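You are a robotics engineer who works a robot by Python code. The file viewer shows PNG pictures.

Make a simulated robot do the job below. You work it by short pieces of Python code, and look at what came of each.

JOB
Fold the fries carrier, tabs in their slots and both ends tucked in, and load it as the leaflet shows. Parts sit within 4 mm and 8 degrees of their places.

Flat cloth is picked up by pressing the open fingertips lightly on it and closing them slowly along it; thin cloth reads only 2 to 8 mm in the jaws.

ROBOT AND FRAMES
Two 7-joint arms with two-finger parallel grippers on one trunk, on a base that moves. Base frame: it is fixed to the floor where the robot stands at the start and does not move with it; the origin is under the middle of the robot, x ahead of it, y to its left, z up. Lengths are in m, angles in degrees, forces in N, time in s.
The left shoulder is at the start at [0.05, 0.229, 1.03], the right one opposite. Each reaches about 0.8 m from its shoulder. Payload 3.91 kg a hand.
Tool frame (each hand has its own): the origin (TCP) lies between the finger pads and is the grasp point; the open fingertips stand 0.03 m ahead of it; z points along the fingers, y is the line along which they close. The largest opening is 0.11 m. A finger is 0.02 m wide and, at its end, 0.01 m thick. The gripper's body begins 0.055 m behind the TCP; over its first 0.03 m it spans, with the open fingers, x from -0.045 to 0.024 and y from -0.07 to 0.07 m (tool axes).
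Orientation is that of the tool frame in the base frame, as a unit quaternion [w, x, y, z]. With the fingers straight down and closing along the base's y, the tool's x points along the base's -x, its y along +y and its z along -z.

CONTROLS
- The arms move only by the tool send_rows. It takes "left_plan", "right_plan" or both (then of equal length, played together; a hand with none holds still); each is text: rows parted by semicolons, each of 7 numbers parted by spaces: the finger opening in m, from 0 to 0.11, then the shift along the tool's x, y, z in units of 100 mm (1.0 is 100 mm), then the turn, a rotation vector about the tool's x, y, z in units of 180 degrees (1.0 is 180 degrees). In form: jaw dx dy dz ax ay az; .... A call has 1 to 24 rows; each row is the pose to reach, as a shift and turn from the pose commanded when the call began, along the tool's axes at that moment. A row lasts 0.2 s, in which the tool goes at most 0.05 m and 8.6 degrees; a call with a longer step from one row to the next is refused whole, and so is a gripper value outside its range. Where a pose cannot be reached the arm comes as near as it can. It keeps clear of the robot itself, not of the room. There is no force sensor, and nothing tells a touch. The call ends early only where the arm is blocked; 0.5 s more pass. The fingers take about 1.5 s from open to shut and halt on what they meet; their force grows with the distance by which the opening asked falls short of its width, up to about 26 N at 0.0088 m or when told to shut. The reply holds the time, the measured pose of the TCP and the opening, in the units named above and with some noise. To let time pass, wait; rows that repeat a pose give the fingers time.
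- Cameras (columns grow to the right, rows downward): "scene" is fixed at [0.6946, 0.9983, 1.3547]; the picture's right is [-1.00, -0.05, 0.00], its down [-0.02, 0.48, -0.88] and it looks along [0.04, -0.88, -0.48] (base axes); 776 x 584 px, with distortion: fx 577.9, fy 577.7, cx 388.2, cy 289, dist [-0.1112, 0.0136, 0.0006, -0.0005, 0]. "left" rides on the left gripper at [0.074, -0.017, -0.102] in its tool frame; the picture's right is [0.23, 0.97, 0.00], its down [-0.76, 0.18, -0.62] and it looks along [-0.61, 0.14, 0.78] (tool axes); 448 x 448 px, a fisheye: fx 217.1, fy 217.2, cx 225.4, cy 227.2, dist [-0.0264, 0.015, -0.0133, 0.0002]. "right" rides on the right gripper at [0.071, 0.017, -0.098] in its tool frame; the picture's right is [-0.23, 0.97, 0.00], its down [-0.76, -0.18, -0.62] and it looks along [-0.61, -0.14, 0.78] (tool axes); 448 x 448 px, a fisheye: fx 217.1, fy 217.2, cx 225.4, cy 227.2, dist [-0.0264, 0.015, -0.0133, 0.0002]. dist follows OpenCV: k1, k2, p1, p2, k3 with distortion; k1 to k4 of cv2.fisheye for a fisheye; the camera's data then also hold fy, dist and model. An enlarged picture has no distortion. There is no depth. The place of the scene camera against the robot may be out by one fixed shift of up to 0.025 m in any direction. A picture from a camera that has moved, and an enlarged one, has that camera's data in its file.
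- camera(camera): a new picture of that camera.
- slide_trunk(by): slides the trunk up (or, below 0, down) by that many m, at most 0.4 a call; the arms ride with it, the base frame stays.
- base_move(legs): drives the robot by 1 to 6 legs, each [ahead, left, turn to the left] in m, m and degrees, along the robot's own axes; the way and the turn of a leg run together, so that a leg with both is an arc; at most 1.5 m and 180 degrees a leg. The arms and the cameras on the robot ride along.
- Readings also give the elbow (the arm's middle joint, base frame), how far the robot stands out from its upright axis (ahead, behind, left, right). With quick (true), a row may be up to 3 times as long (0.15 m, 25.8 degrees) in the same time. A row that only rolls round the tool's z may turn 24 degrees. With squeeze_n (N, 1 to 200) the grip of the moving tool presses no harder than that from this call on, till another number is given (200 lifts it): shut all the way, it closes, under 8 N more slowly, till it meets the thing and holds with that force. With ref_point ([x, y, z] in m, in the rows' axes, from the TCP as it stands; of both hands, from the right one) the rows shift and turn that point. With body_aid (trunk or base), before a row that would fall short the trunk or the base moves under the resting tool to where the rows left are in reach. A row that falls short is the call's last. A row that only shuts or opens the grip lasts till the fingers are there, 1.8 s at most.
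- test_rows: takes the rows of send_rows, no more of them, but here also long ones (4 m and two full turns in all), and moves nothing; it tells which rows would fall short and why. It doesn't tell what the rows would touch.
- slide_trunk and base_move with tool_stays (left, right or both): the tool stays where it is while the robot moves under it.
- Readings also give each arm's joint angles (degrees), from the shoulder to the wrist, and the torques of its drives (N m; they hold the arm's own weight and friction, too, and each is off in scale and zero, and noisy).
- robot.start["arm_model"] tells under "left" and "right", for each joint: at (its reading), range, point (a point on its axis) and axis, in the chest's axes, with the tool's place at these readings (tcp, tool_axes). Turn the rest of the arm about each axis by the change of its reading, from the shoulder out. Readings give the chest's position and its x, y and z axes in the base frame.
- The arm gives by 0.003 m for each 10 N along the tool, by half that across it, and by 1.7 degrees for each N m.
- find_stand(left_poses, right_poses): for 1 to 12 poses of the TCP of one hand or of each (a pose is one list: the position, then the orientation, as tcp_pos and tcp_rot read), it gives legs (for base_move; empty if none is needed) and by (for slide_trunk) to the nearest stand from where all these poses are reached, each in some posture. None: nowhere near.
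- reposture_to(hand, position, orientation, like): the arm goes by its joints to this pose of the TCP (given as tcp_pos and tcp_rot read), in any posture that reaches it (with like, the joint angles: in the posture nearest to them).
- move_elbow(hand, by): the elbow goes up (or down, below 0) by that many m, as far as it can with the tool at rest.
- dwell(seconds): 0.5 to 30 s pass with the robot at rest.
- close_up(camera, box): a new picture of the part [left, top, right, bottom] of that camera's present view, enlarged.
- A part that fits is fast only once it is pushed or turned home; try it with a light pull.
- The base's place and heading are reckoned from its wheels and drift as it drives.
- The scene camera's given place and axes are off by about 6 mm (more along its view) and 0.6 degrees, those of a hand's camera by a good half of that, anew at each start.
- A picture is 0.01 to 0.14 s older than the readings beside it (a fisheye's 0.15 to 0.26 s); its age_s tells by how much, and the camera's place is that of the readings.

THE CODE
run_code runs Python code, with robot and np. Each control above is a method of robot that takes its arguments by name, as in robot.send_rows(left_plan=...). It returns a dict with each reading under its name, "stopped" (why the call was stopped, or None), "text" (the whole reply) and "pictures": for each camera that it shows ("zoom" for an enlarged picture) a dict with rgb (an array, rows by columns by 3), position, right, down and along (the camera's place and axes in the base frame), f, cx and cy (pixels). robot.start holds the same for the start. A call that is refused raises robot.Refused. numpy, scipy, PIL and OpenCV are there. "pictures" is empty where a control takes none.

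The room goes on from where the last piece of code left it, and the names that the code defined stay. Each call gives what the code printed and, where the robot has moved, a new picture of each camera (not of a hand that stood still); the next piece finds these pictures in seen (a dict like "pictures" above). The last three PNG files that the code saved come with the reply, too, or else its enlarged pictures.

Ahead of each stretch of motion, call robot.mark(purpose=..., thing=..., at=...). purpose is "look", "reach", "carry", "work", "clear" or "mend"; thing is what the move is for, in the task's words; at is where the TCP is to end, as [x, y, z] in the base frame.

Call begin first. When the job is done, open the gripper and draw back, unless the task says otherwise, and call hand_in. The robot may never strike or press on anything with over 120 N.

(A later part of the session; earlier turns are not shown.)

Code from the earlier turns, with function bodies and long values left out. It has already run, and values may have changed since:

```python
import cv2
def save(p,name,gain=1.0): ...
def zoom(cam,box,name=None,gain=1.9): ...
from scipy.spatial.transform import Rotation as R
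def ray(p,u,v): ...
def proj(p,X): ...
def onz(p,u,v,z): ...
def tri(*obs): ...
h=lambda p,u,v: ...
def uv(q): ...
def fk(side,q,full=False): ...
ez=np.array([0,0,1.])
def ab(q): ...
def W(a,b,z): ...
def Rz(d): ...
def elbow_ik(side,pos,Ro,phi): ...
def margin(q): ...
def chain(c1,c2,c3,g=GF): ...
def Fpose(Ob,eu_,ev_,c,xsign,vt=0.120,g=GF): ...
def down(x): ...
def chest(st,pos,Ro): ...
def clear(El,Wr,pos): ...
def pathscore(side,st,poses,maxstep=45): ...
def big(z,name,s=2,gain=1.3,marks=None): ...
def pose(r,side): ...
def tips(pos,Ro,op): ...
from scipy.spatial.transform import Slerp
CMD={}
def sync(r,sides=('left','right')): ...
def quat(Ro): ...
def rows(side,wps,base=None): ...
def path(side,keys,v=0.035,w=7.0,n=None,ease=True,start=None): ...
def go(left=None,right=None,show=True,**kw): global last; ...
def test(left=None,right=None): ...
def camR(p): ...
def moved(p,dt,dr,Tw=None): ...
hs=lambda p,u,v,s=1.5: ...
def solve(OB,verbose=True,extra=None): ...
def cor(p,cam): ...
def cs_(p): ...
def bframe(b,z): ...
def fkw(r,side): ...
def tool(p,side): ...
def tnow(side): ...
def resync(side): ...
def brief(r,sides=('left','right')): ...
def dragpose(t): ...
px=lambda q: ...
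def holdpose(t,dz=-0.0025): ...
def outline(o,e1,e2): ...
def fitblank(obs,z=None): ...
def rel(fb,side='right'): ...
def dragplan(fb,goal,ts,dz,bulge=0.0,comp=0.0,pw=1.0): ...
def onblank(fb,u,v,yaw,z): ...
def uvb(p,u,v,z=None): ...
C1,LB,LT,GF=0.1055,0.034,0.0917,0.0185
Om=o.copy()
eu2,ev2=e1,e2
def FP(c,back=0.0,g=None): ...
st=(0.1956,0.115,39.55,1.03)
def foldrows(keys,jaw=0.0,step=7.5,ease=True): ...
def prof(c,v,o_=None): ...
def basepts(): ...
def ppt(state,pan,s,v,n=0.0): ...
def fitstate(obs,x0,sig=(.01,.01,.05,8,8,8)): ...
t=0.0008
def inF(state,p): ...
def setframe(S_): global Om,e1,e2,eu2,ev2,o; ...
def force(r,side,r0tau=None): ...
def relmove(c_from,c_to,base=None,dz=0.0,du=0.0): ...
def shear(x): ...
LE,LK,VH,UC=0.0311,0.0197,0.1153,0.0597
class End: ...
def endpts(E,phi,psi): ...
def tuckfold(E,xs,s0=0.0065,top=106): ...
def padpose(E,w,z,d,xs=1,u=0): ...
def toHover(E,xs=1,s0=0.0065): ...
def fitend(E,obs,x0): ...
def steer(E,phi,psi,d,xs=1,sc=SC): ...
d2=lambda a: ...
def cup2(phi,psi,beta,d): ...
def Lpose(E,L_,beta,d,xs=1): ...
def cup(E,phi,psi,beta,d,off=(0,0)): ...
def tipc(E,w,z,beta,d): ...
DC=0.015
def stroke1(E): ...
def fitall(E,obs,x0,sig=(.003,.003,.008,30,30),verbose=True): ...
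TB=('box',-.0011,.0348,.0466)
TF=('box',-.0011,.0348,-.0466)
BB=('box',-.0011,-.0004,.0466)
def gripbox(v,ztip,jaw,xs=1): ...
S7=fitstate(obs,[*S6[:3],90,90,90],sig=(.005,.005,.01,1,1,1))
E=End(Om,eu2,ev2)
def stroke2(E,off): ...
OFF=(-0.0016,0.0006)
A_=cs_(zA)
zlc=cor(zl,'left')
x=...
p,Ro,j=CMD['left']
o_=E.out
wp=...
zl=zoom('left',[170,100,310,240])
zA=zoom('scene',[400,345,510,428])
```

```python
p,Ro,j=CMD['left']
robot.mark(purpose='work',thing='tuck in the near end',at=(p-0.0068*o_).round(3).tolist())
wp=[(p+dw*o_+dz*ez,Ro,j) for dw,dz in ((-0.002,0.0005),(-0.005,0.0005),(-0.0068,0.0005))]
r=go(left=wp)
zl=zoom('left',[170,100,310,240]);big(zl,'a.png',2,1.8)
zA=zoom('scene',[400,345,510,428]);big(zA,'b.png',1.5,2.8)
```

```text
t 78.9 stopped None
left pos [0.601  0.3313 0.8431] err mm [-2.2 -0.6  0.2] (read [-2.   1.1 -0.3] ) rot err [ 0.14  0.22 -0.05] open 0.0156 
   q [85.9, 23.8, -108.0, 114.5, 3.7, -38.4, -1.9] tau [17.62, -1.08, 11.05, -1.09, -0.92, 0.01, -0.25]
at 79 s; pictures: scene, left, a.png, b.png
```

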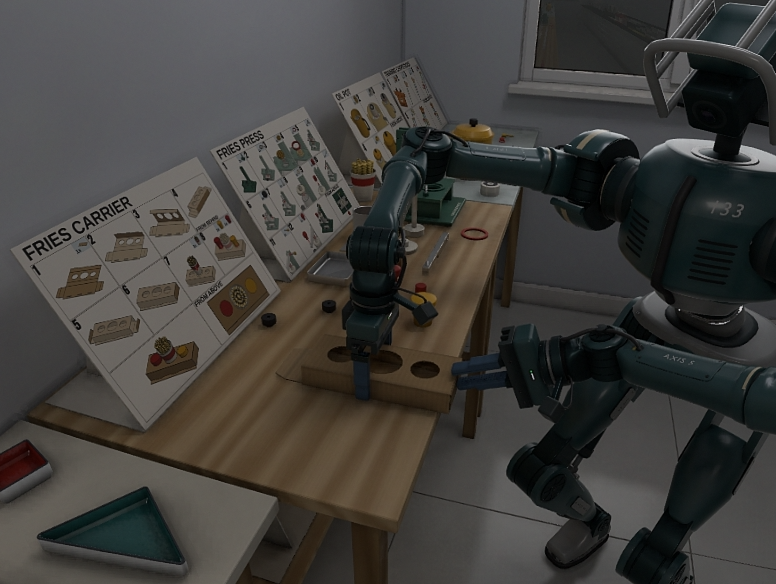

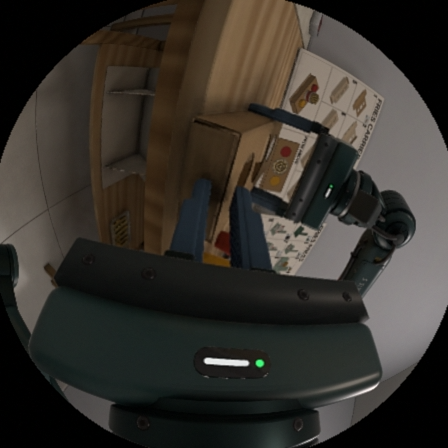

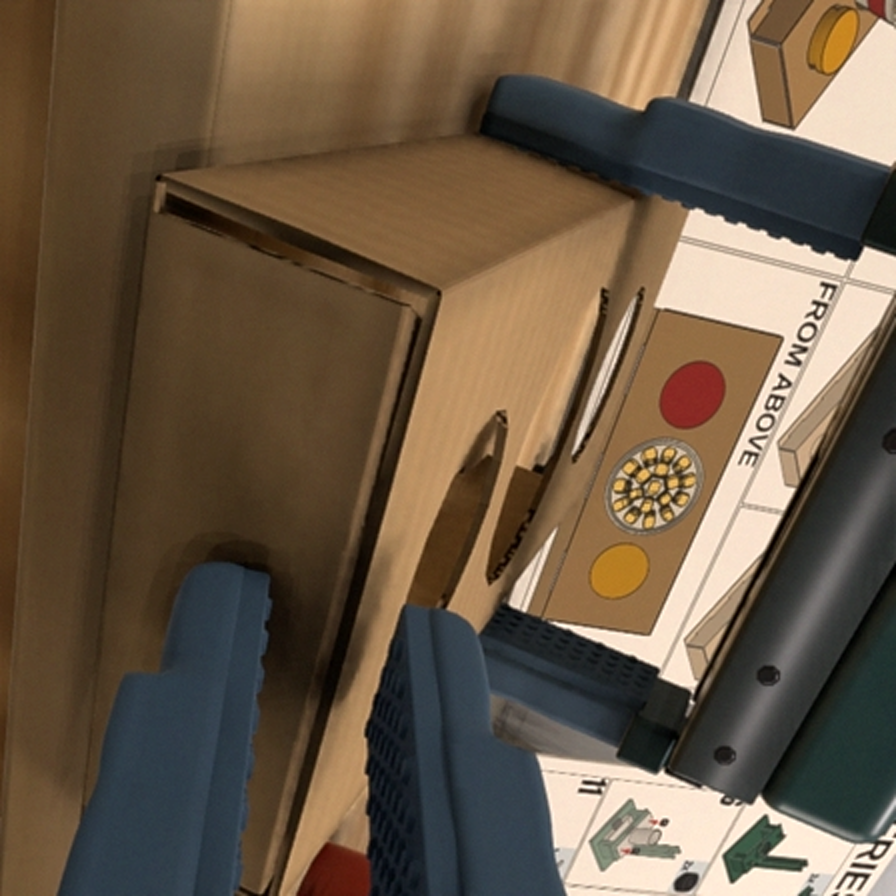

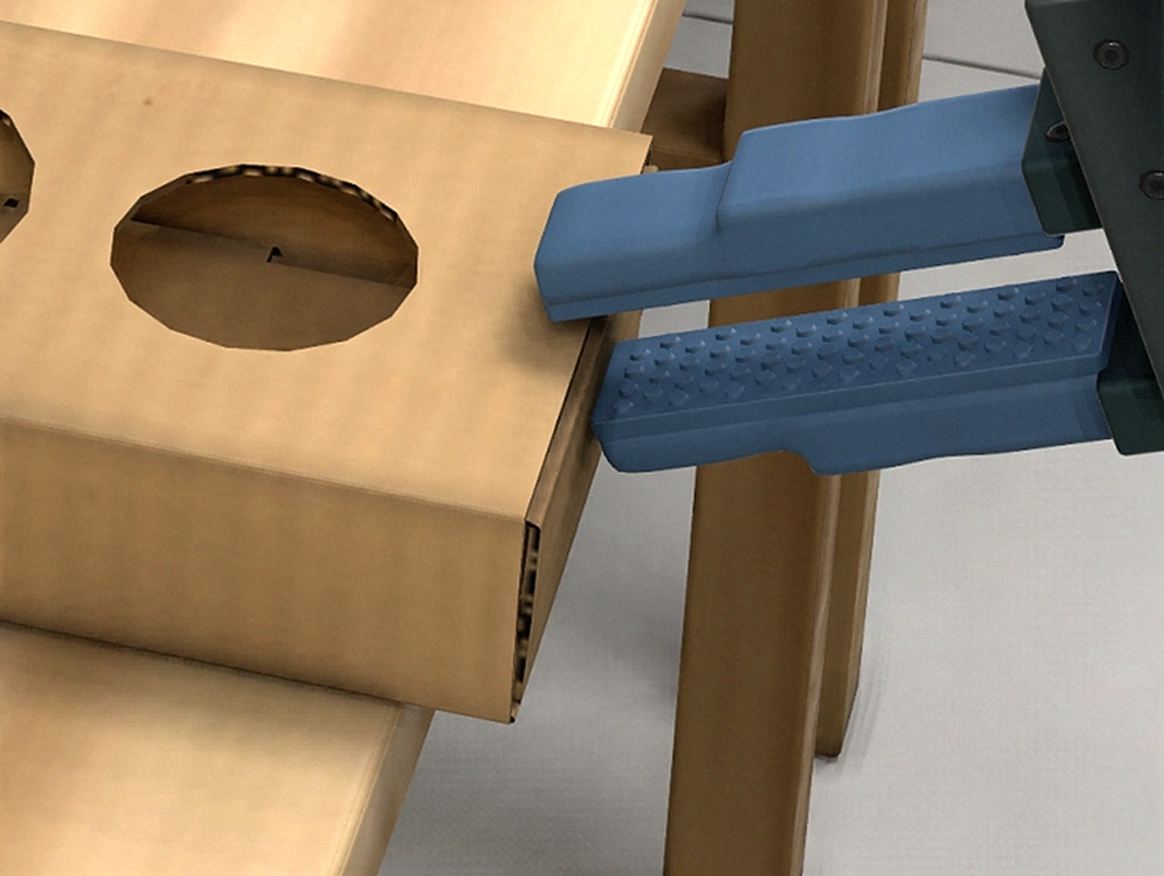

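```python
p,Ro,j=CMD['left']
wp=[(p+dw*o_,Ro,j) for dw in (-0.0015,-0.003)]
r=go(left=wp)
zl=zoom('left',[170,100,310,240]);big(zl,'a.png',2,1.8)
zA=zoom('scene',[400,345,510,428]);big(zA,'b.png',1.5,2.8);print(r['right_joint torques'])
```

```text
t 79.6 stopped None
left pos [0.6038 0.3314 0.844 ] err mm [-2.3  0.3  1.1] (read [-3.2  0.9  1.1] ) rot err [ 0.12  0.29 -0.  ] open 0.0156 
   q [86.0, 23.3, -108.0, 113.9, 4.0, -38.2, -1.9] tau [18.02, -0.14, 11.25, -1.71, -0.9, -0.08, -0.25]
[9.48, -2.54, 4.11, -0.97, 0.65, -0.1, -0.06]
at 80 s; pictures: scene, a.png, b.png
```

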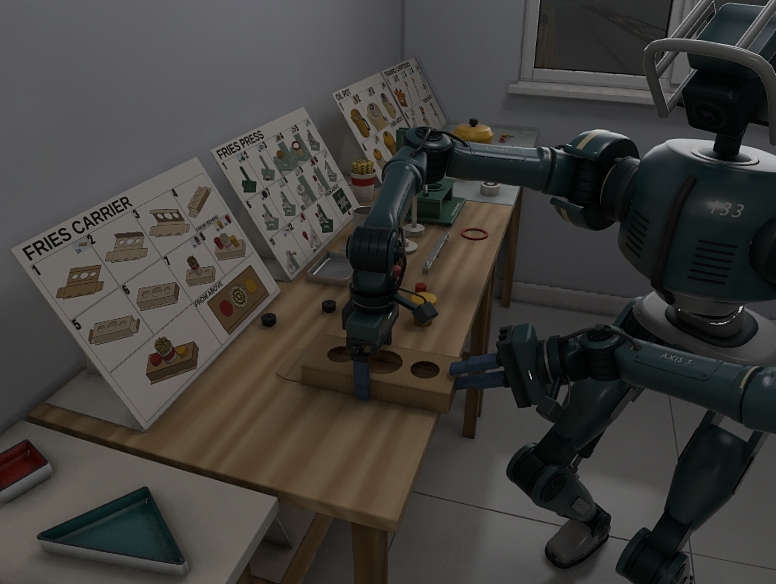

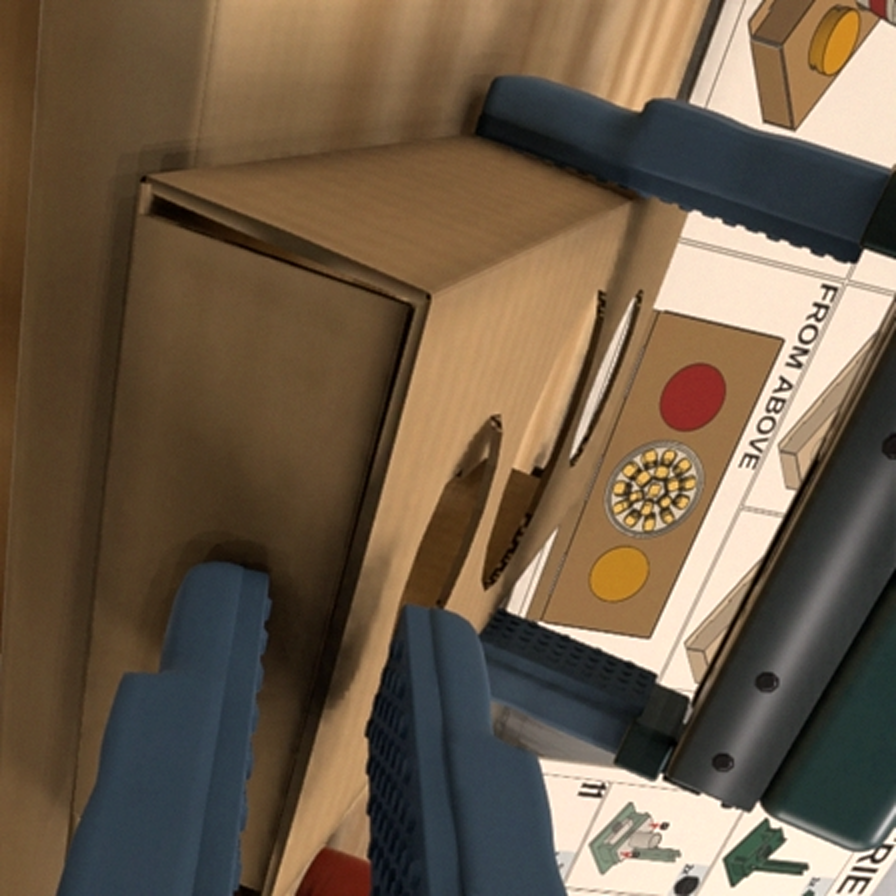

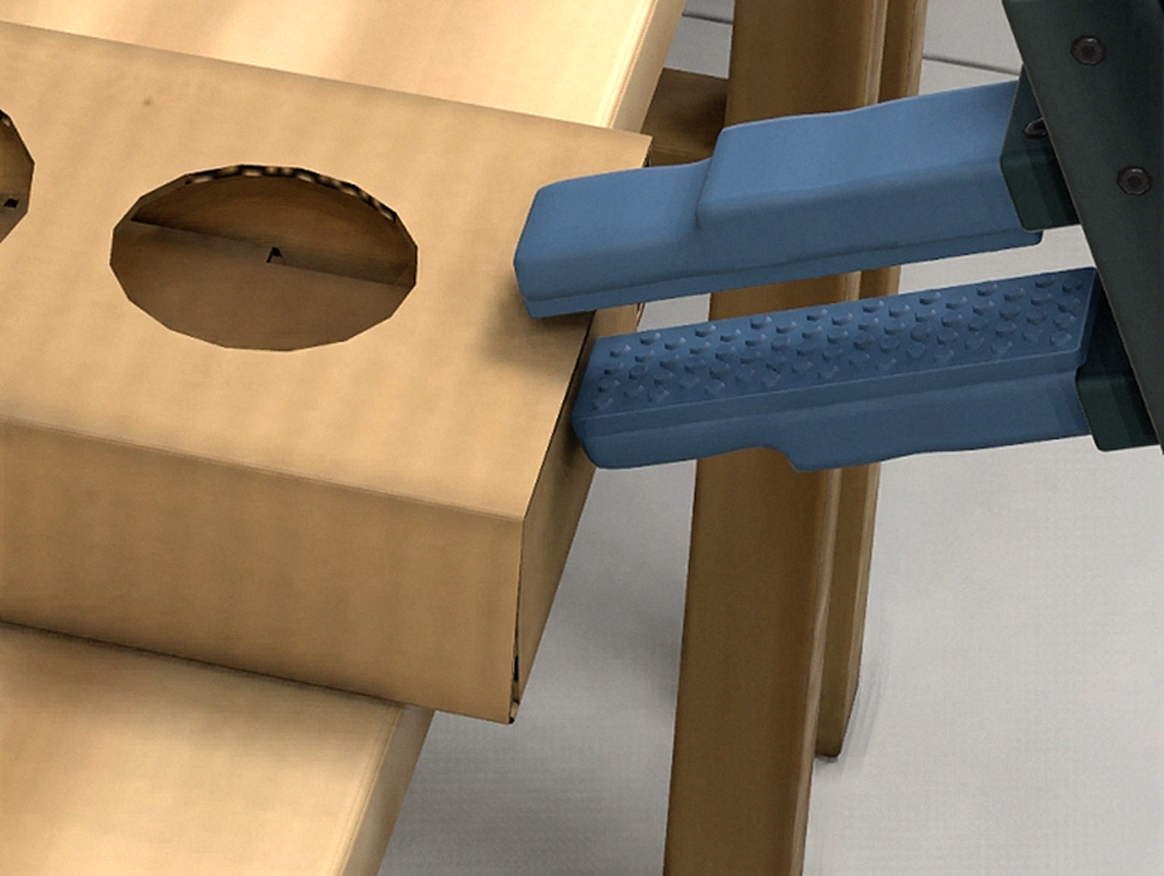

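```python
p,Ro,j=CMD['left']
wp=[(p+dw*o_,Ro,j) for dw in (-0.002,-0.0045)]
r=go(left=wp)
zl=zoom('left',[170,100,310,240]);big(zl,'a.png',2,1.8)
robot.mark(purpose='clear',thing='near end of the fries carrier',at=(p+0.03*o_).round(3).tolist())
r=go(left=[(p+dw*o_,Ro,j) for dw in (0.0,0.008,0.02,0.03)])
zl2_=zoom('left',[170,100,310,240]);big(zl2_,'c.png',2,1.8)
zA=zoom('scene',[400,345,510,428]);big(zA,'b.png',1.5,2.8)
```

```text
t 80.4 stopped None
left pos [0.6111 0.3292 0.8444] err mm [ 0.6 -1.   1.5] (read [-0.2 -1.   0.5] ) rot err [0.24 0.05 0.06] open 0.0157 
   q [86.0, 22.5, -107.8, 112.8, 4.2, -38.0, -2.0] tau [15.92, -0.83, 10.53, -0.26, -0.88, 0.19, -0.13]
t 81.6 stopped None
left pos [0.5766 0.338  0.8426] err mm [-0.3 -0.1 -0.3] (read [-0.  -0.6 -0.4] ) rot err [0.08 0.06 0.19] open 0.0157 
   q [84.8, 27.9, -108.9, 119.5, 0.6, -39.9, -1.3] tau [16.02, -0.22, 9.49, 0.97, -0.59, 0.11, -0.23]
at 82 s; pictures: scene, left, a.png, c.png, b.png
```

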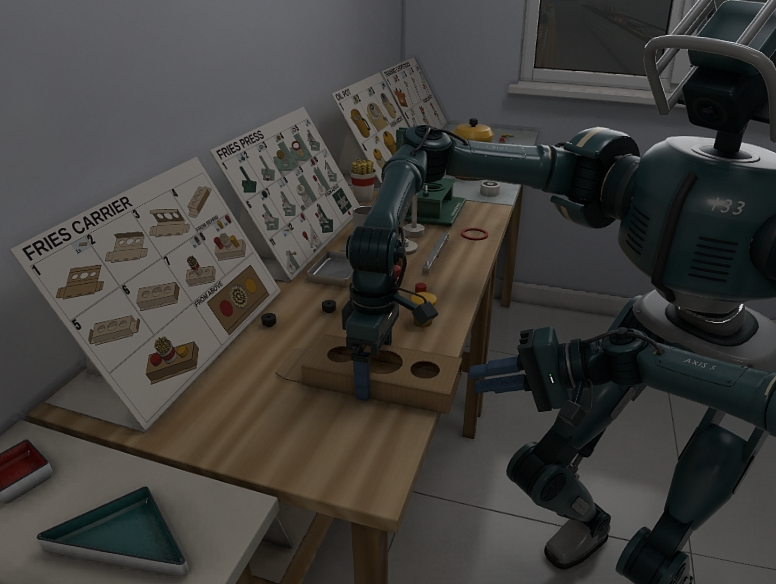

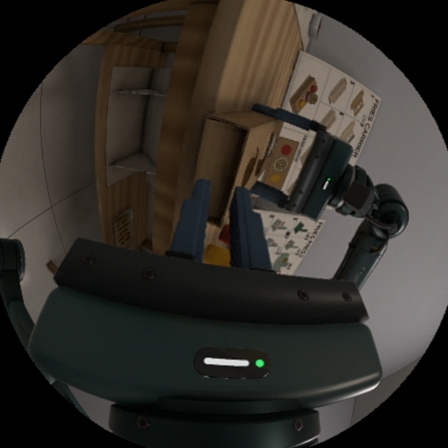

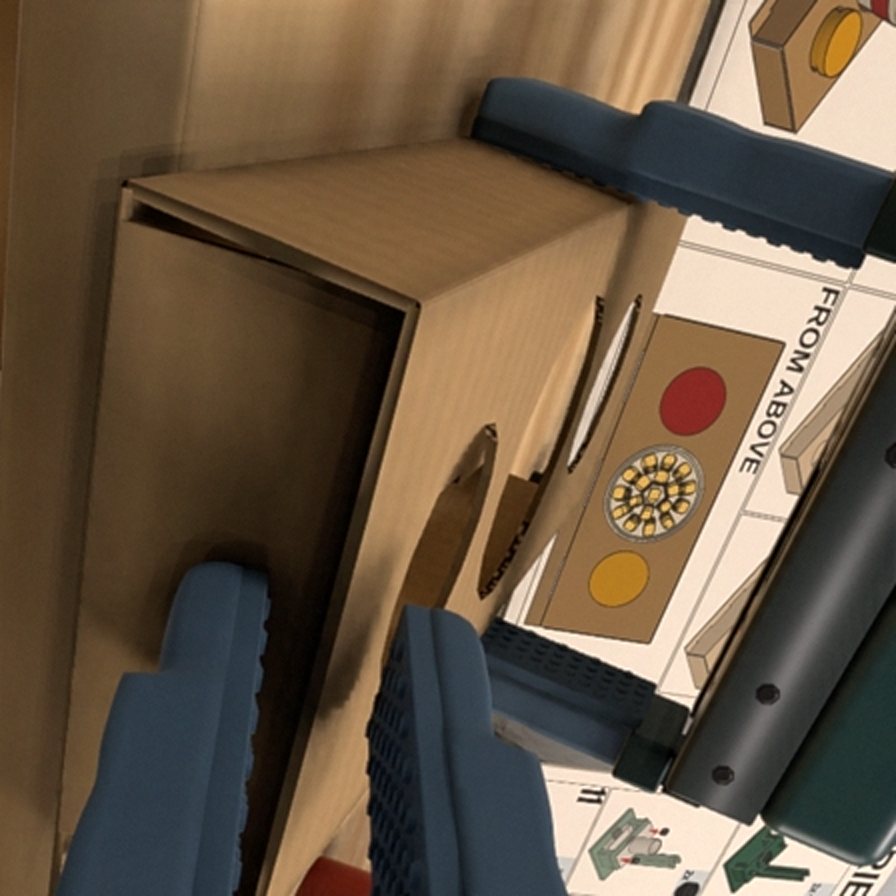

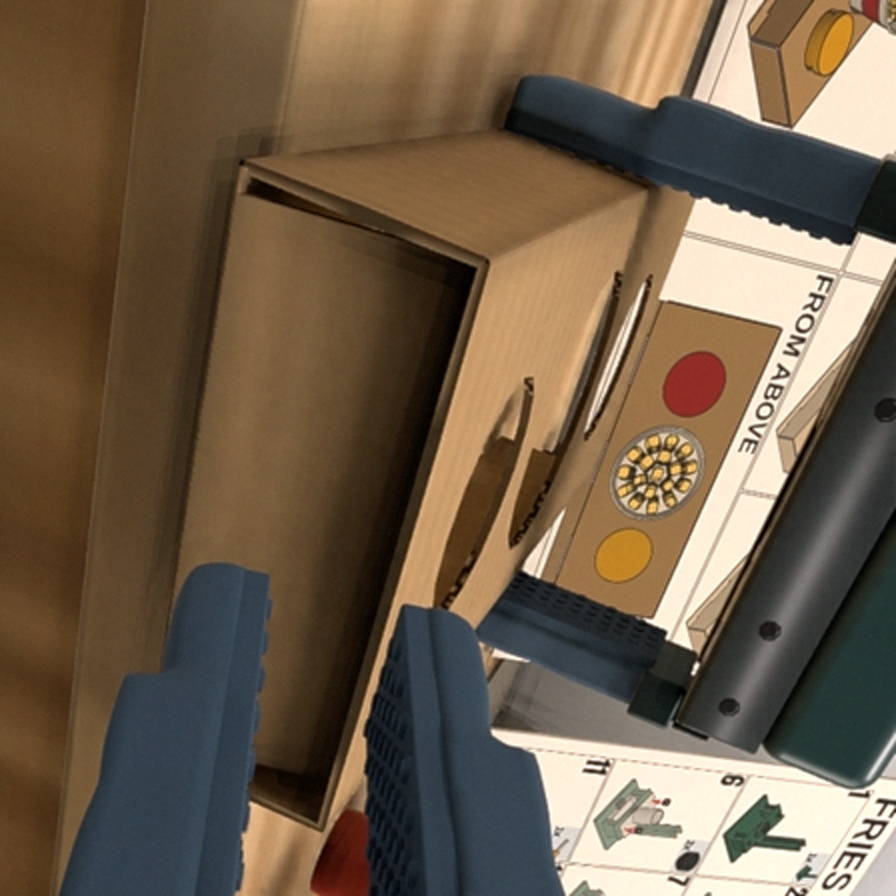

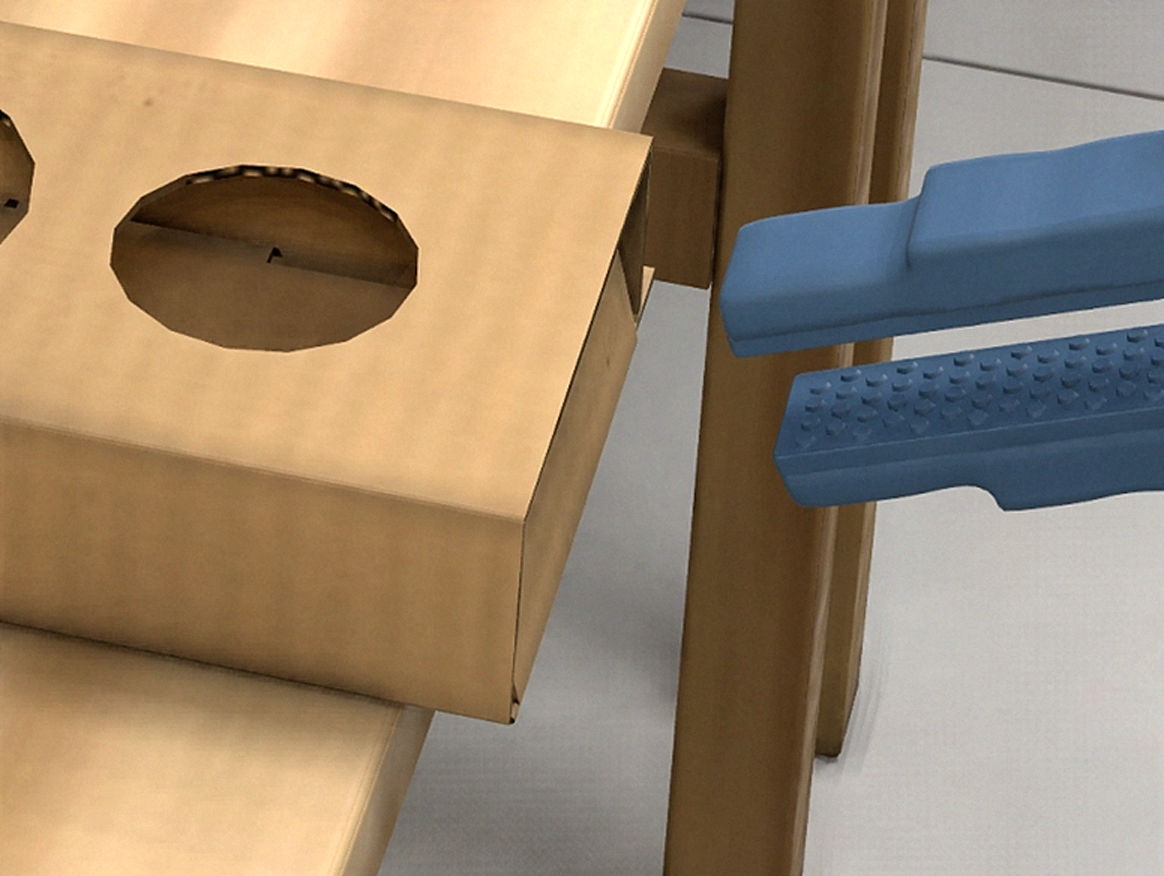

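```python
zA2=zoom('scene',[440,355,476,382]);big(zA2,'a.png',1.5,3.0)
zl3_=zoom('left',[195,112,255,172]);big(zl3_,'b.png',2,2.4)
zr=zoom('right',[110,0,260,140]);big(zr,'c.png',2,2.4)
```

```text
at 82 s; pictures: a.png, b.png, c.png
```

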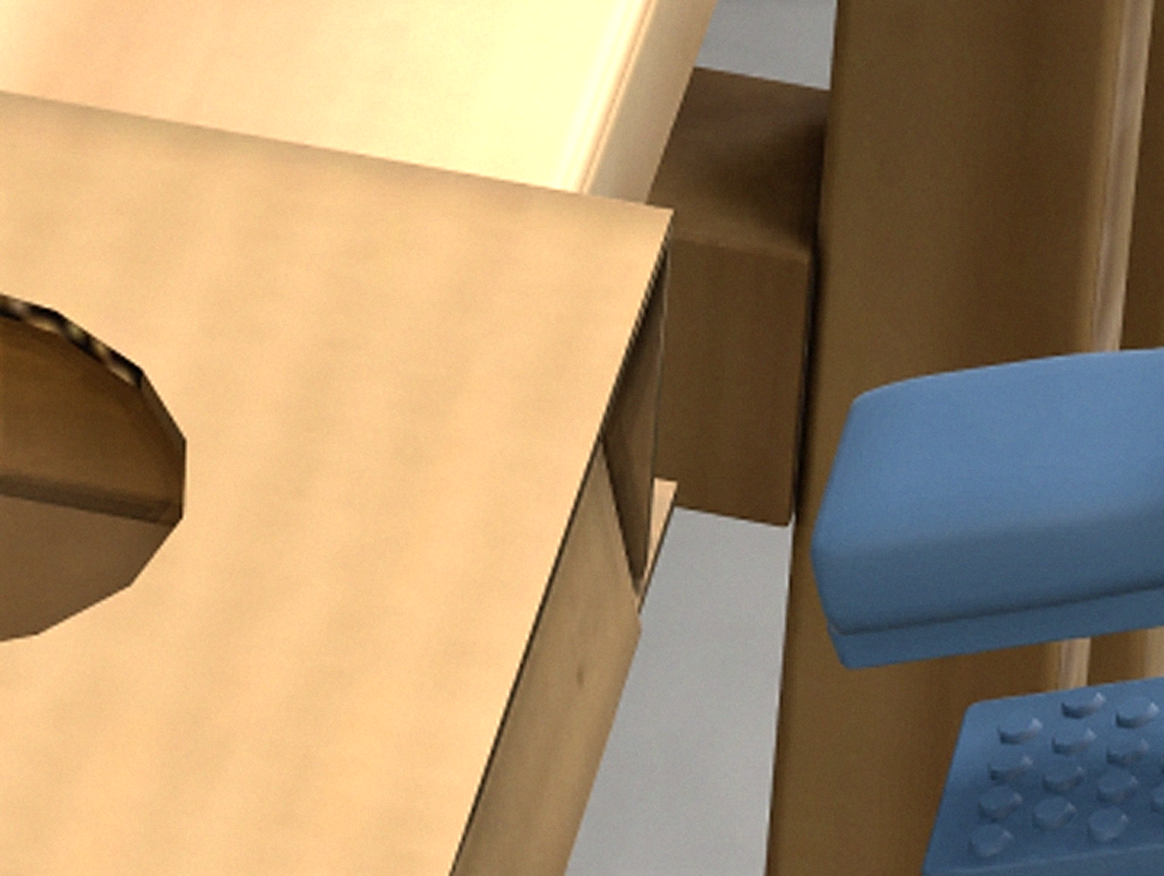

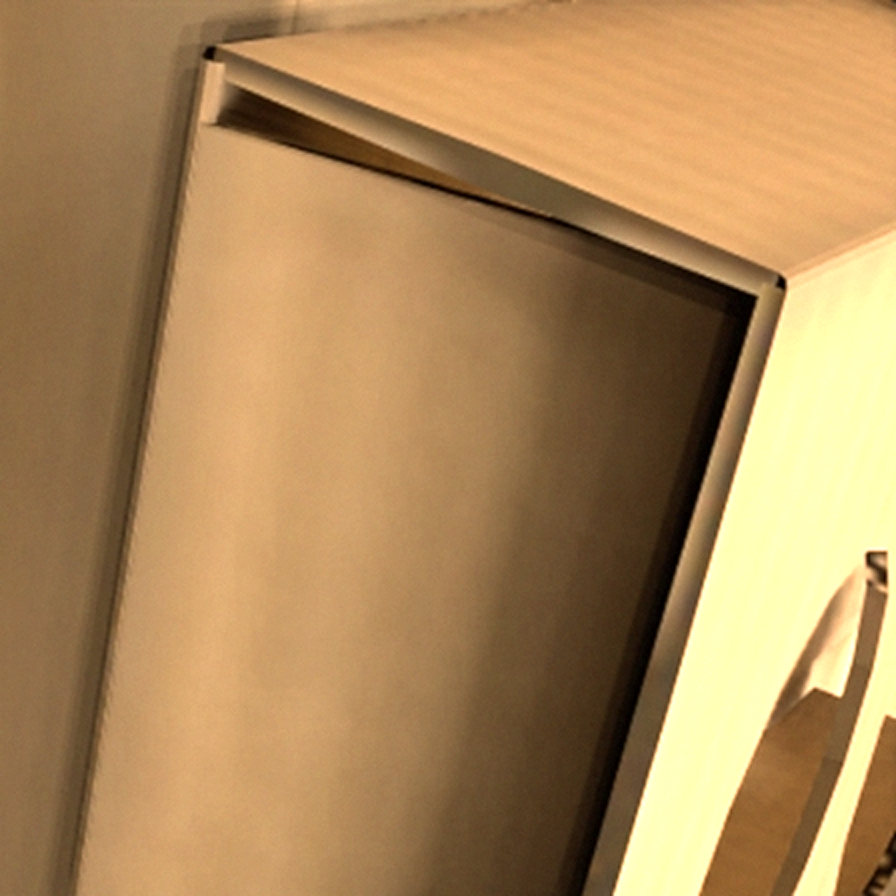

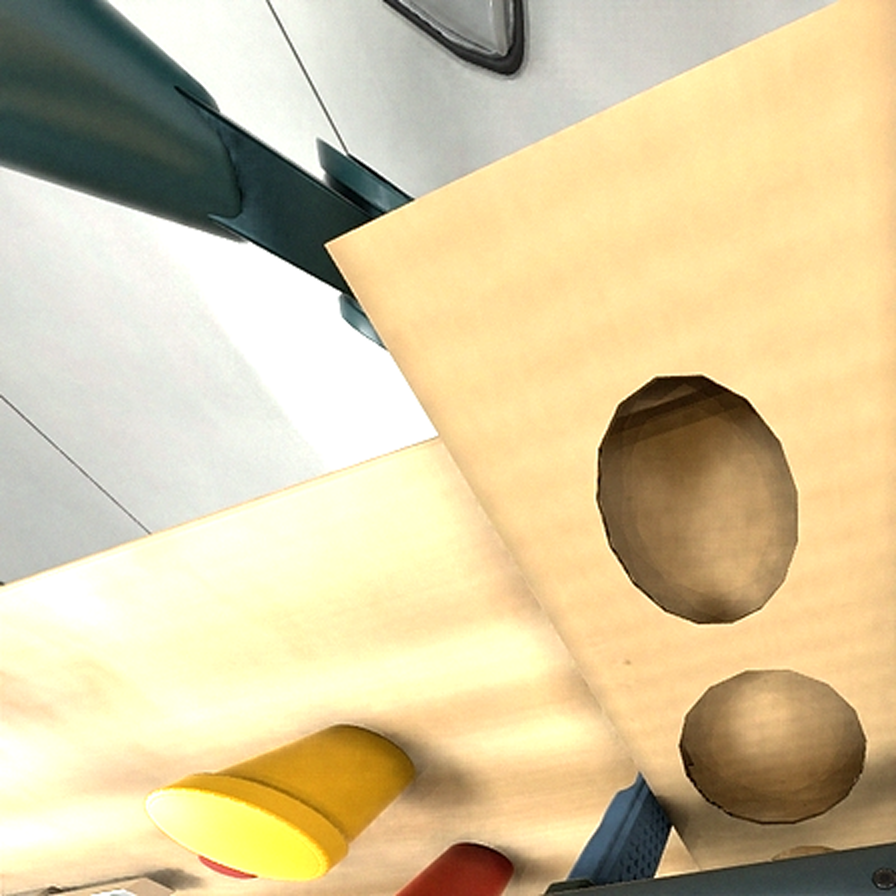

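```python
A_=cs_(zA);A2=cs_(zA2);zlc=cor(zl3_,'left');zrc=cor(zr,'right')
obs=[(('T',0,.1142,-t),hs(A_,525,517),2),(('B',0,.1142,-t),hs(A_,511,723),2),(('T',LT,.1142,-t),hs(A_,652,137),2),(('S',0,.115,t),hs(A_,655,269),2),
(('T',0,.1142,-t),h(zlc,785,280),8),(('B',0,.1142,-t),h(zlc,210,47),8),(('T',LT,.1142,-t),h(zrc,325,245),4)]
S8=fitstate(obs,[*S7[:3],90,90,90],sig=(.005,.005,.006,.7,.7,1));setframe(S8);E7=E;E=End(Om,eu2,ev2);print((E.O-E7.O)@eu2,(E.O-E7.O)@ev2)
def onplane(o_,E,u):
    a,d=ray(*o_);k=(u-(a-E.O)@E.eu)/(d@E.eu);q=a+k*d-E.O;return np.array([q@E.out,q[2]])
def ang(a,b): d=b-a;return np.degrees(np.arctan2(d[1],d[0]))
a,b=onplane(hs(A2,641,625),E,-.0428),onplane(hs(A2,599,446),E,-.0428);print('scene',a*1000,b*1000,ang(a,b))
a,b=onplane(h(zlc,215,124),E,.0428),onplane(h(zlc,556,220),E,.0428);print('left',a*1000,b*1000,ang(a,b))
print('tuck tip ray',[ (onz(*h(zrc,655,408),E.O[2]+z_)-E.O)@E.out for z_ in (.0,.018,.022,.026,.03)],[ (onz(*h(zrc,660,417),E.O[2]+z_)-E.O)@E.out for z_ in (.0,.018,.022,.026,.03)])
zr2=zoom('right',[165,35,215,85]);big(cor(zr2,'right'),'a.png',2,3.5,[E.tuck(106,95,LK,0,u) for u in(-.01,0,.01)])
```

```text
state [0.7256 0.2429] 76.84 [90.3 89.7 90. ] sd [0.0003 0.0005] 0.19 [0.5 0.5 1. ]
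res [ 0.4  0.7  0.2 -0.5 -0.8  0.1  0.8  0.1  3.1  0.7  2.8  1.3  0.3 -0.4]
0.0009922920939217563 -0.0021301851605127473
scene [-0.2452  0.4819] [-4.2412 15.6937] 104.7184061354932
left [-3.2585 -2.7384] [-9.2272 16.2922] 107.41338774177262
tuck tip ray [np.float64(-0.024358301837371366), np.float64(-0.02749079857141031), np.float64(-0.02818690895675226), np.float64(-0.028883019342094227), np.float64(-0.029579129727436194)] [np.float64(-0.026192893388197847), np.float64(-0.029086136151510397), np.float64(-0.029729078987801985), np.float64(-0.030372021824093685), np.float64(-0.031014964660385388)]
at 82 s; pictures: a.png
```

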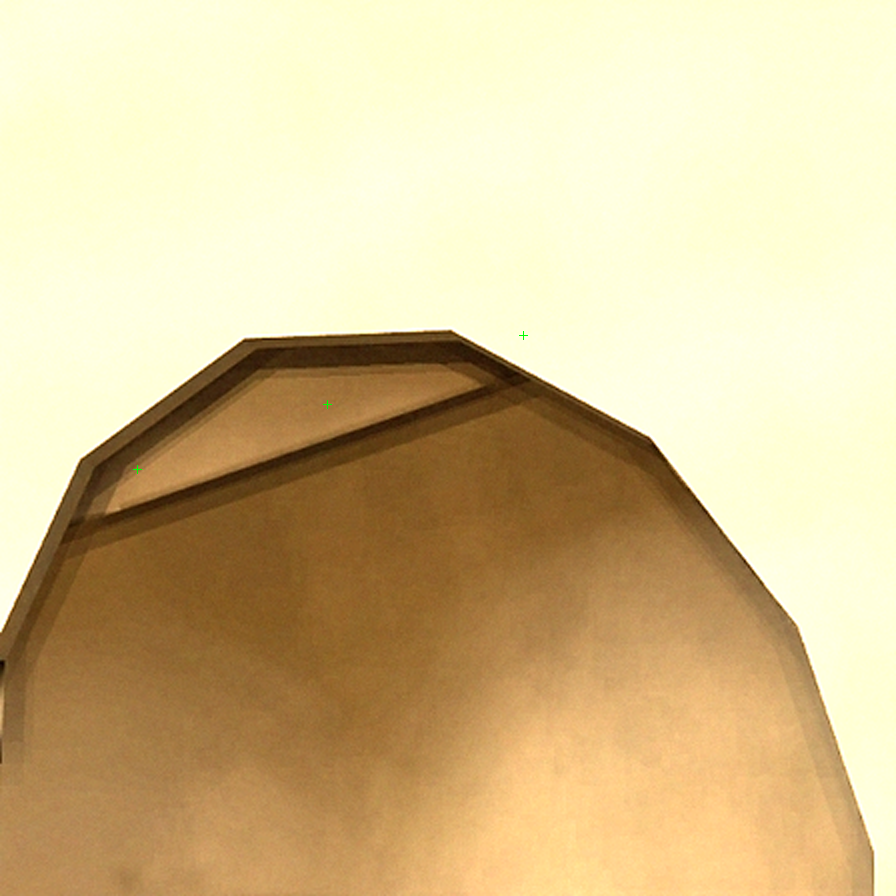

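```python
def fingerpoly(s,P):
    a=np.array([-np.cos(np.radians(s)),np.sin(np.radians(s))]);n=np.array([np.sin(np.radians(s)),np.cos(np.radians(s))])
    return np.array([np.array(P)+l*a+k*n for l,k in ((0,0),(0,-9),(2,-10),(24,-10),(25,-14.5),(72,-14.5),(72,-16.5),(120,-16.5),(120,0))])
def dist(poly,q): return -cv2.pointPolygonTest(poly.astype(np.float32),(float(q[0]),float(q[1])),True)
INS=[(48,(-48,44)),(48,(-41,34)),(48,(-36,25)),(46,(-32,18.5)),(43,(-25.5,15.5)),(39,(-17,13.2)),(35.5,(-10,12.2)),(33.5,(-5,11.8)),(33,(-0.8,11.8))]
for s_,P_ in INS:
    fp=fingerpoly(s_,P_)
    print(s_,P_,'near rim %.1f far rim %.1f floor %.1f tuck tip %.1f'%(min(dist(fp,(-29.4,33.2)),dist(fp,(-29.4,34.8))),min(dist(fp,(w_,z_)) for w_ in np.arange(-150,-68,0.5).tolist()+[-68.2] for z_ in (33.2,34.8)),fp[:,1].min()-0.8,dist(fp,(-27.5,22))))
def pusher(E,s,P,xs,d=0.11):
    z=np.cos(np.radians(s))*E.out-np.sin(np.radians(s))*ez;n=np.sin(np.radians(s))*E.out+np.cos(np.radians(s))*ez
    x=xs*np.cross(E.out,ez);return (E.P(P[0]/1000,P[1]/1000)+d/2*n-0.03*z,np.stack([x,np.cross(z,x),z],1),d)
np.set_printoptions(precision=1)
for xs in (1,-1):
    m,Q=pathscore('right',st,[pusher(E,s_,P_,xs)[:2] for s_,P_ in INS[::2]]);print(xs,m);print(Q)
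np.set_printoptions(precision=4)
print(r['right_joint angles'])
```

```text
48 (-48, 44) near rim 20.8 far rim 11.2 floor 37.2 tuck tip 30.1
48 (-41, 34) near rim 11.6 far rim 8.1 floor 27.2 tuck tip 18.1
48 (-36, 25) near rim 10.4 far rim 2.9 floor 18.2 tuck tip 9.0
46 (-32, 18.5) near rim 12.1 far rim 0.2 floor 11.4 tuck tip 5.7
43 (-25.5, 15.5) near rim 10.3 far rim 0.5 floor 8.1 tuck tip 3.4
39 (-17, 13.2) near rim 7.7 far rim 0.9 floor 5.4 tuck tip 0.2
35.5 (-10, 12.2) near rim 5.8 far rim 0.9 floor 4.1 tuck tip -2.2
33.5 (-5, 11.8) near rim 4.4 far rim 1.2 floor 3.5 tuck tip -3.9
33 (-0.8, 11.8) near rim 2.4 far rim 2.4 floor 3.5 tuck tip -5.6
1 31.558070207876767
[[ 105.8   34.3 -114.5   73.9  -30.6   83.4   -8.7]
 [ 104.1   34.4 -114.5   76.4  -31.7   80.2   -8.3]
 [ 101.7   34.3 -114.4   74.9  -27.8   80.6  -10.9]
 [  98.9   34.  -114.3   72.7  -21.6   82.4  -14.2]
 [  98.1   33.9 -114.3   72.9  -19.5   82.4  -14.9]]
-1 22.481715692438897
[[ 91.7  36.8 -90.   73.9 133.  -91.1   0.7]
 [ 89.5  37.  -90.   76.4 131.7 -88.3   1.4]
 [ 87.3  36.8 -90.   74.9 135.4 -87.9  -1. ]
 [ 77.8  35.8 -77.5  72.7 133.6 -92.5   0.6]
 [ 77.   35.8 -77.6  72.9 135.6 -92.    0.4]]
[100.7, 35.8, -109.3, 80.0, -79.6, 78.5, -85.3]
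at 82 s; pictures: none, as the robot has not moved
```

```python
INS=[(50,(-47,44)),(50,(-40,33)),(50,(-35,24)),(49,(-31,18)),(46.5,(-25,15)),(42,(-17,13)),(38,(-10,12.2)),(35,(-5,11.8)),(33,(-0.8,11.8))]
for s_,P_ in INS:
    fp=fingerpoly(s_,P_)
    print(s_,P_,'near %.1f far %.1f floor %.1f tuck %.1f'%(min(dist(fp,(-29.4,33.2)),dist(fp,(-29.4,34.8))),min(dist(fp,(w_,z_)) for w_ in np.arange(-150,-68,0.5).tolist()+[-68.2] for z_ in (33.2,34.8)),fp[:,1].min()-0.8,dist(fp,(-27.5,22))))
pr_,Rr_,jr=CMD['right'];u1=pr_.copy();u1[2]=0.834;u2=pr_.copy();u2[2]=0.855;u3=pr_.copy();u3[2]=0.885
pe=pusher(E,*INS[0],1);sl=Slerp([0,1],R.from_matrix([Rr_,pe[1]]))
wr=[(u1,Rr_,0.10),(u1,Rr_,0.11),(u1+0.002*ez,Rr_,0.11),(u2,Rr_,0.11),(u3,Rr_,0.11)]
pe2=pusher(E,50,(-52,52),1)
wr+=path('right',[(u3*0.5+pe2[0]*0.5+0.022*ez,sl(0.45).as_matrix(),0.11),(pe2[0]+0.004*ez,sl(0.92).as_matrix(),0.11),pe],start=wr[-1],w=8)
def lowest(wps):
    return [round(1000*min((q+Rq@np.array([x,s_*(jq/2+k),zz_]))[2]-Om[2] for x in(-.011,.011) for s_ in(-1,1) for k,zz_ in((0,.03),(.01,.03),(.016,-.05)))) for q,Rq,jq in wps]
print(lowest(wr))
wl=path('left',[tipc(E,0.012,0.015,0,DC),tipc(E,0.0015,0.014,0,DC)],n=len(wr)-6);wl=[tuple(CMD['left'])]*3+wl+[wl[-1]]*3
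print(len(wr),len(wl),test(left=wl,right=wr))
```

```text
50 (-47, 44) near 19.9 far 12.2 floor 37.4 tuck 29.4
50 (-40, 33) near 10.6 far 8.1 floor 26.4 tuck 16.7
50 (-35, 24) near 10.2 far 4.0 floor 17.4 tuck 7.8
49 (-31, 18) near 11.2 far 2.6 floor 11.3 tuck 5.3
46.5 (-25, 15) near 9.3 far 3.2 floor 8.0 tuck 3.0
42 (-17, 13) near 6.7 far 3.6 floor 5.5 tuck -0.3
38 (-10, 12.2) near 4.6 far 3.5 floor 4.3 tuck -3.1
35 (-5, 11.8) near 3.5 far 2.9 floor 3.6 tuck -4.6
33 (-0.8, 11.8) near 2.4 far 2.4 floor 3.5 tuck -5.6
[4, 4, 6, 25, 55, 57, 61, 66, 70, 72, 71, 68, 65, 61, 58, 54, 51, 43, 38]
19 19 every row is in reach
at 82 s; pictures: scene
```

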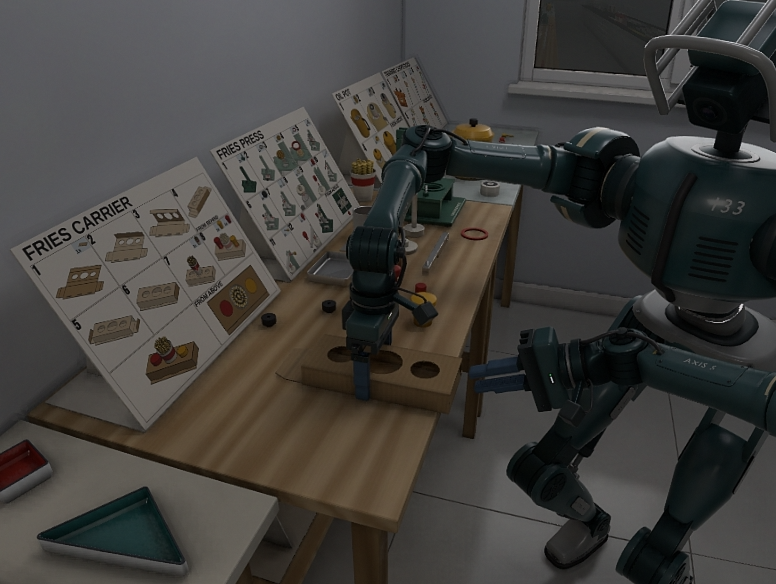

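```python
u25=pr_.copy();u25[2]=0.876;wr.insert(4,(u25,Rr_,0.11));wl.append(wl[-1])
robot.mark(purpose='mend',thing='press the near end wall back to square',at=pusher(E,*INS[-1],1)[0].round(3).tolist())
r=go(left=wl,right=wr,squeeze_n=200)
zA=zoom('scene',[360,315,490,413]);big(cs_(zA),'b.png',1.5,2.6,[E.P(w_,.0348,u) for w_,u in ((-.0263,0),(-.0713,0),(-.0488,.0225),(-.0488,-.0225),(-.0011,.0466))]+tips(*CMD['right']))
zr=zoom('right',[100,130,260,290]);big(cor(zr,'right'),'a.png',2,2.0,[E.P(w_,.0348,u) for w_,u in ((-.0263,0),(-.0713,0),(-.0488,.0225),(-.0488,-.0225),(-.0011,.0466))])
```

```text
t 86.0 stopped None
left pos [0.5979 0.3338 0.8141] err mm [ 1.7 -0.7 -0.4] (read [ 0.5  0.3 -0.1] ) rot err [ 0.25  0.37 -0.03] open 0.0157 
   q [56.4, 28.2, -93.8, 108.1, -48.0, -31.7, 15.7] tau [14.26, -0.58, 8.79, 3.81, -0.63, -0.21, -0.23]
right pos [0.652  0.321  0.9037] err mm [ 1.6 -0.8  0.9] (read [ 0.1 -0.7 -0.5] ) rot err [ 0.16  0.13 -0.06] open 0.1099 
   q [101.7, 36.1, -105.7, 75.9, -38.3, 84.9, -3.6] tau [13.09, -0.82, 6.08, -1.78, 0.7, -0.09, -0.1]
at 86 s; pictures: scene, right, left, b.png, a.png
```

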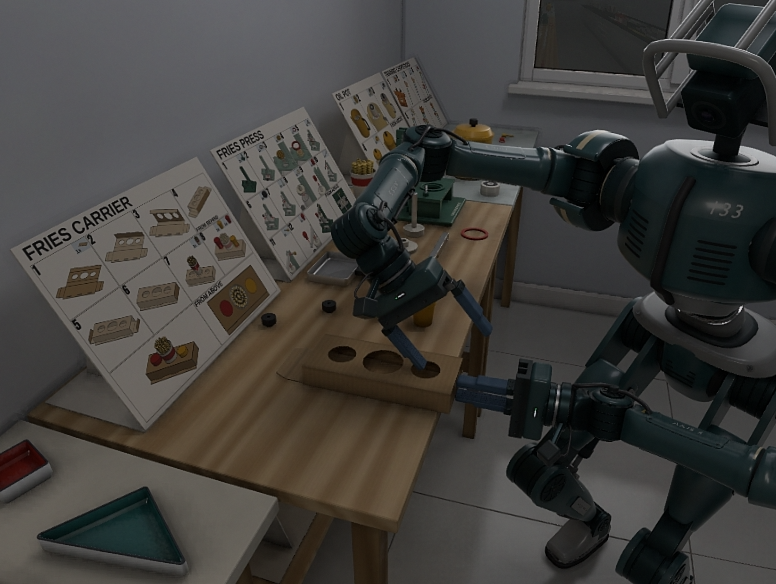

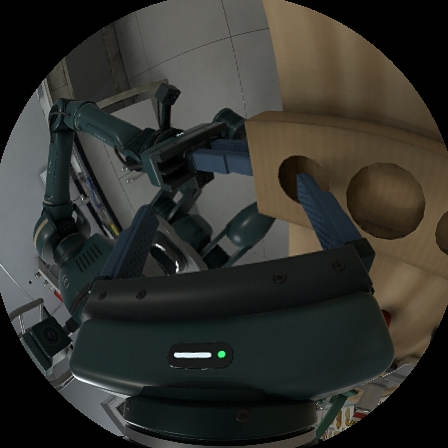

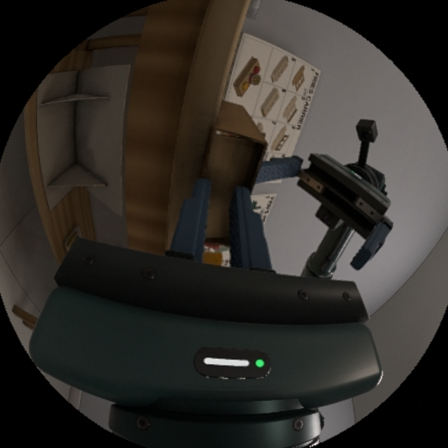

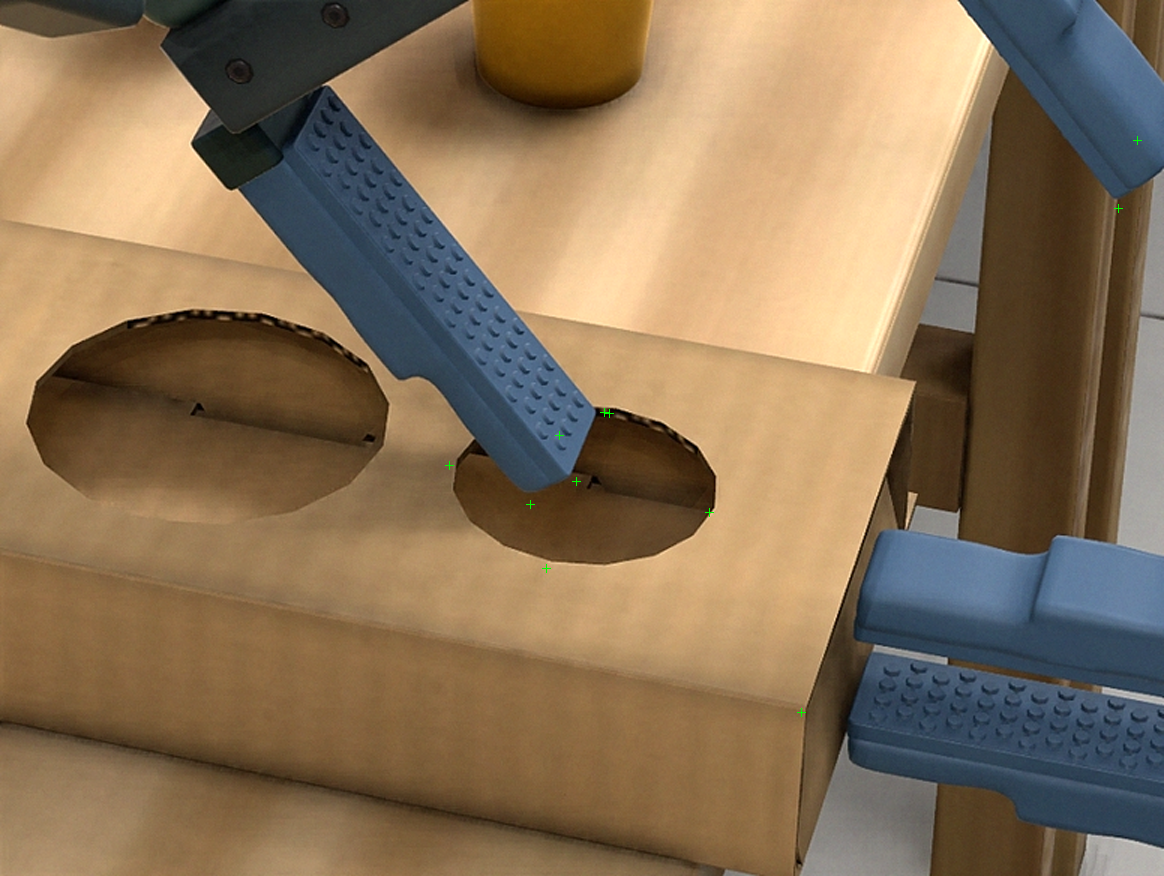

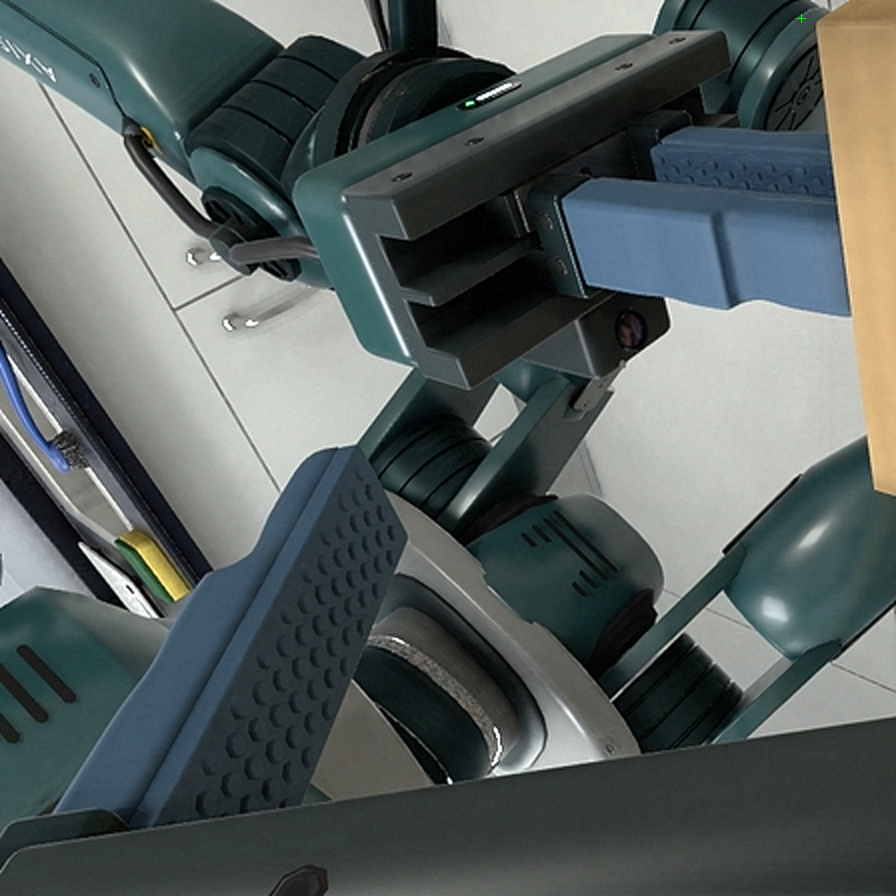

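```python
DW=1.3
wr=[pusher(E,s_,(P_[0]+DW,P_[1]),1) for s_,P_ in [(50,(-44.5,40))]+INS[1:]+[(33,(0.8,11.8))]]
r=go(right=wr);brief(r,('left',))
zA=zoom('scene',[380,325,490,408]);big(zA,'b.png',1.5,2.6)
zl=zoom('left',[180,105,300,225]);big(zl,'a.png',2,2.2)
zr=zoom('right',[220,110,380,270]);big(zr,'c.png',2,2.0)
```

```text
t 88.5 stopped None
right pos [0.6217 0.329  0.8747] err mm [ 1.5  0.1 -0.1] (read [ 1.9 -0.4  0.2] ) rot err [-0.24 -0.44 -0.07] open 0.1099 
   q [91.6, 35.7, -102.7, 73.4, -28.3, 84.3, -9.0] tau [12.94, -1.55, 6.11, 0.41, 1.46, 0.21, -0.04]
t 88.5 stopped None
left pos [0.5969 0.336  0.8131] err mm [ 0.6  1.5 -1.4] (read [-1.5  1.  -0.7] ) rot err [ 0.37  0.37 -0.06] open 0.0156 
   q [56.1, 28.4, -93.8, 108.1, -48.5, -31.6, 15.9] tau [14.53, -1.63, 9.09, 3.34, -0.54, -0.12, -0.18]
at 88 s; pictures: scene, right, b.png, a.png, c.png
```

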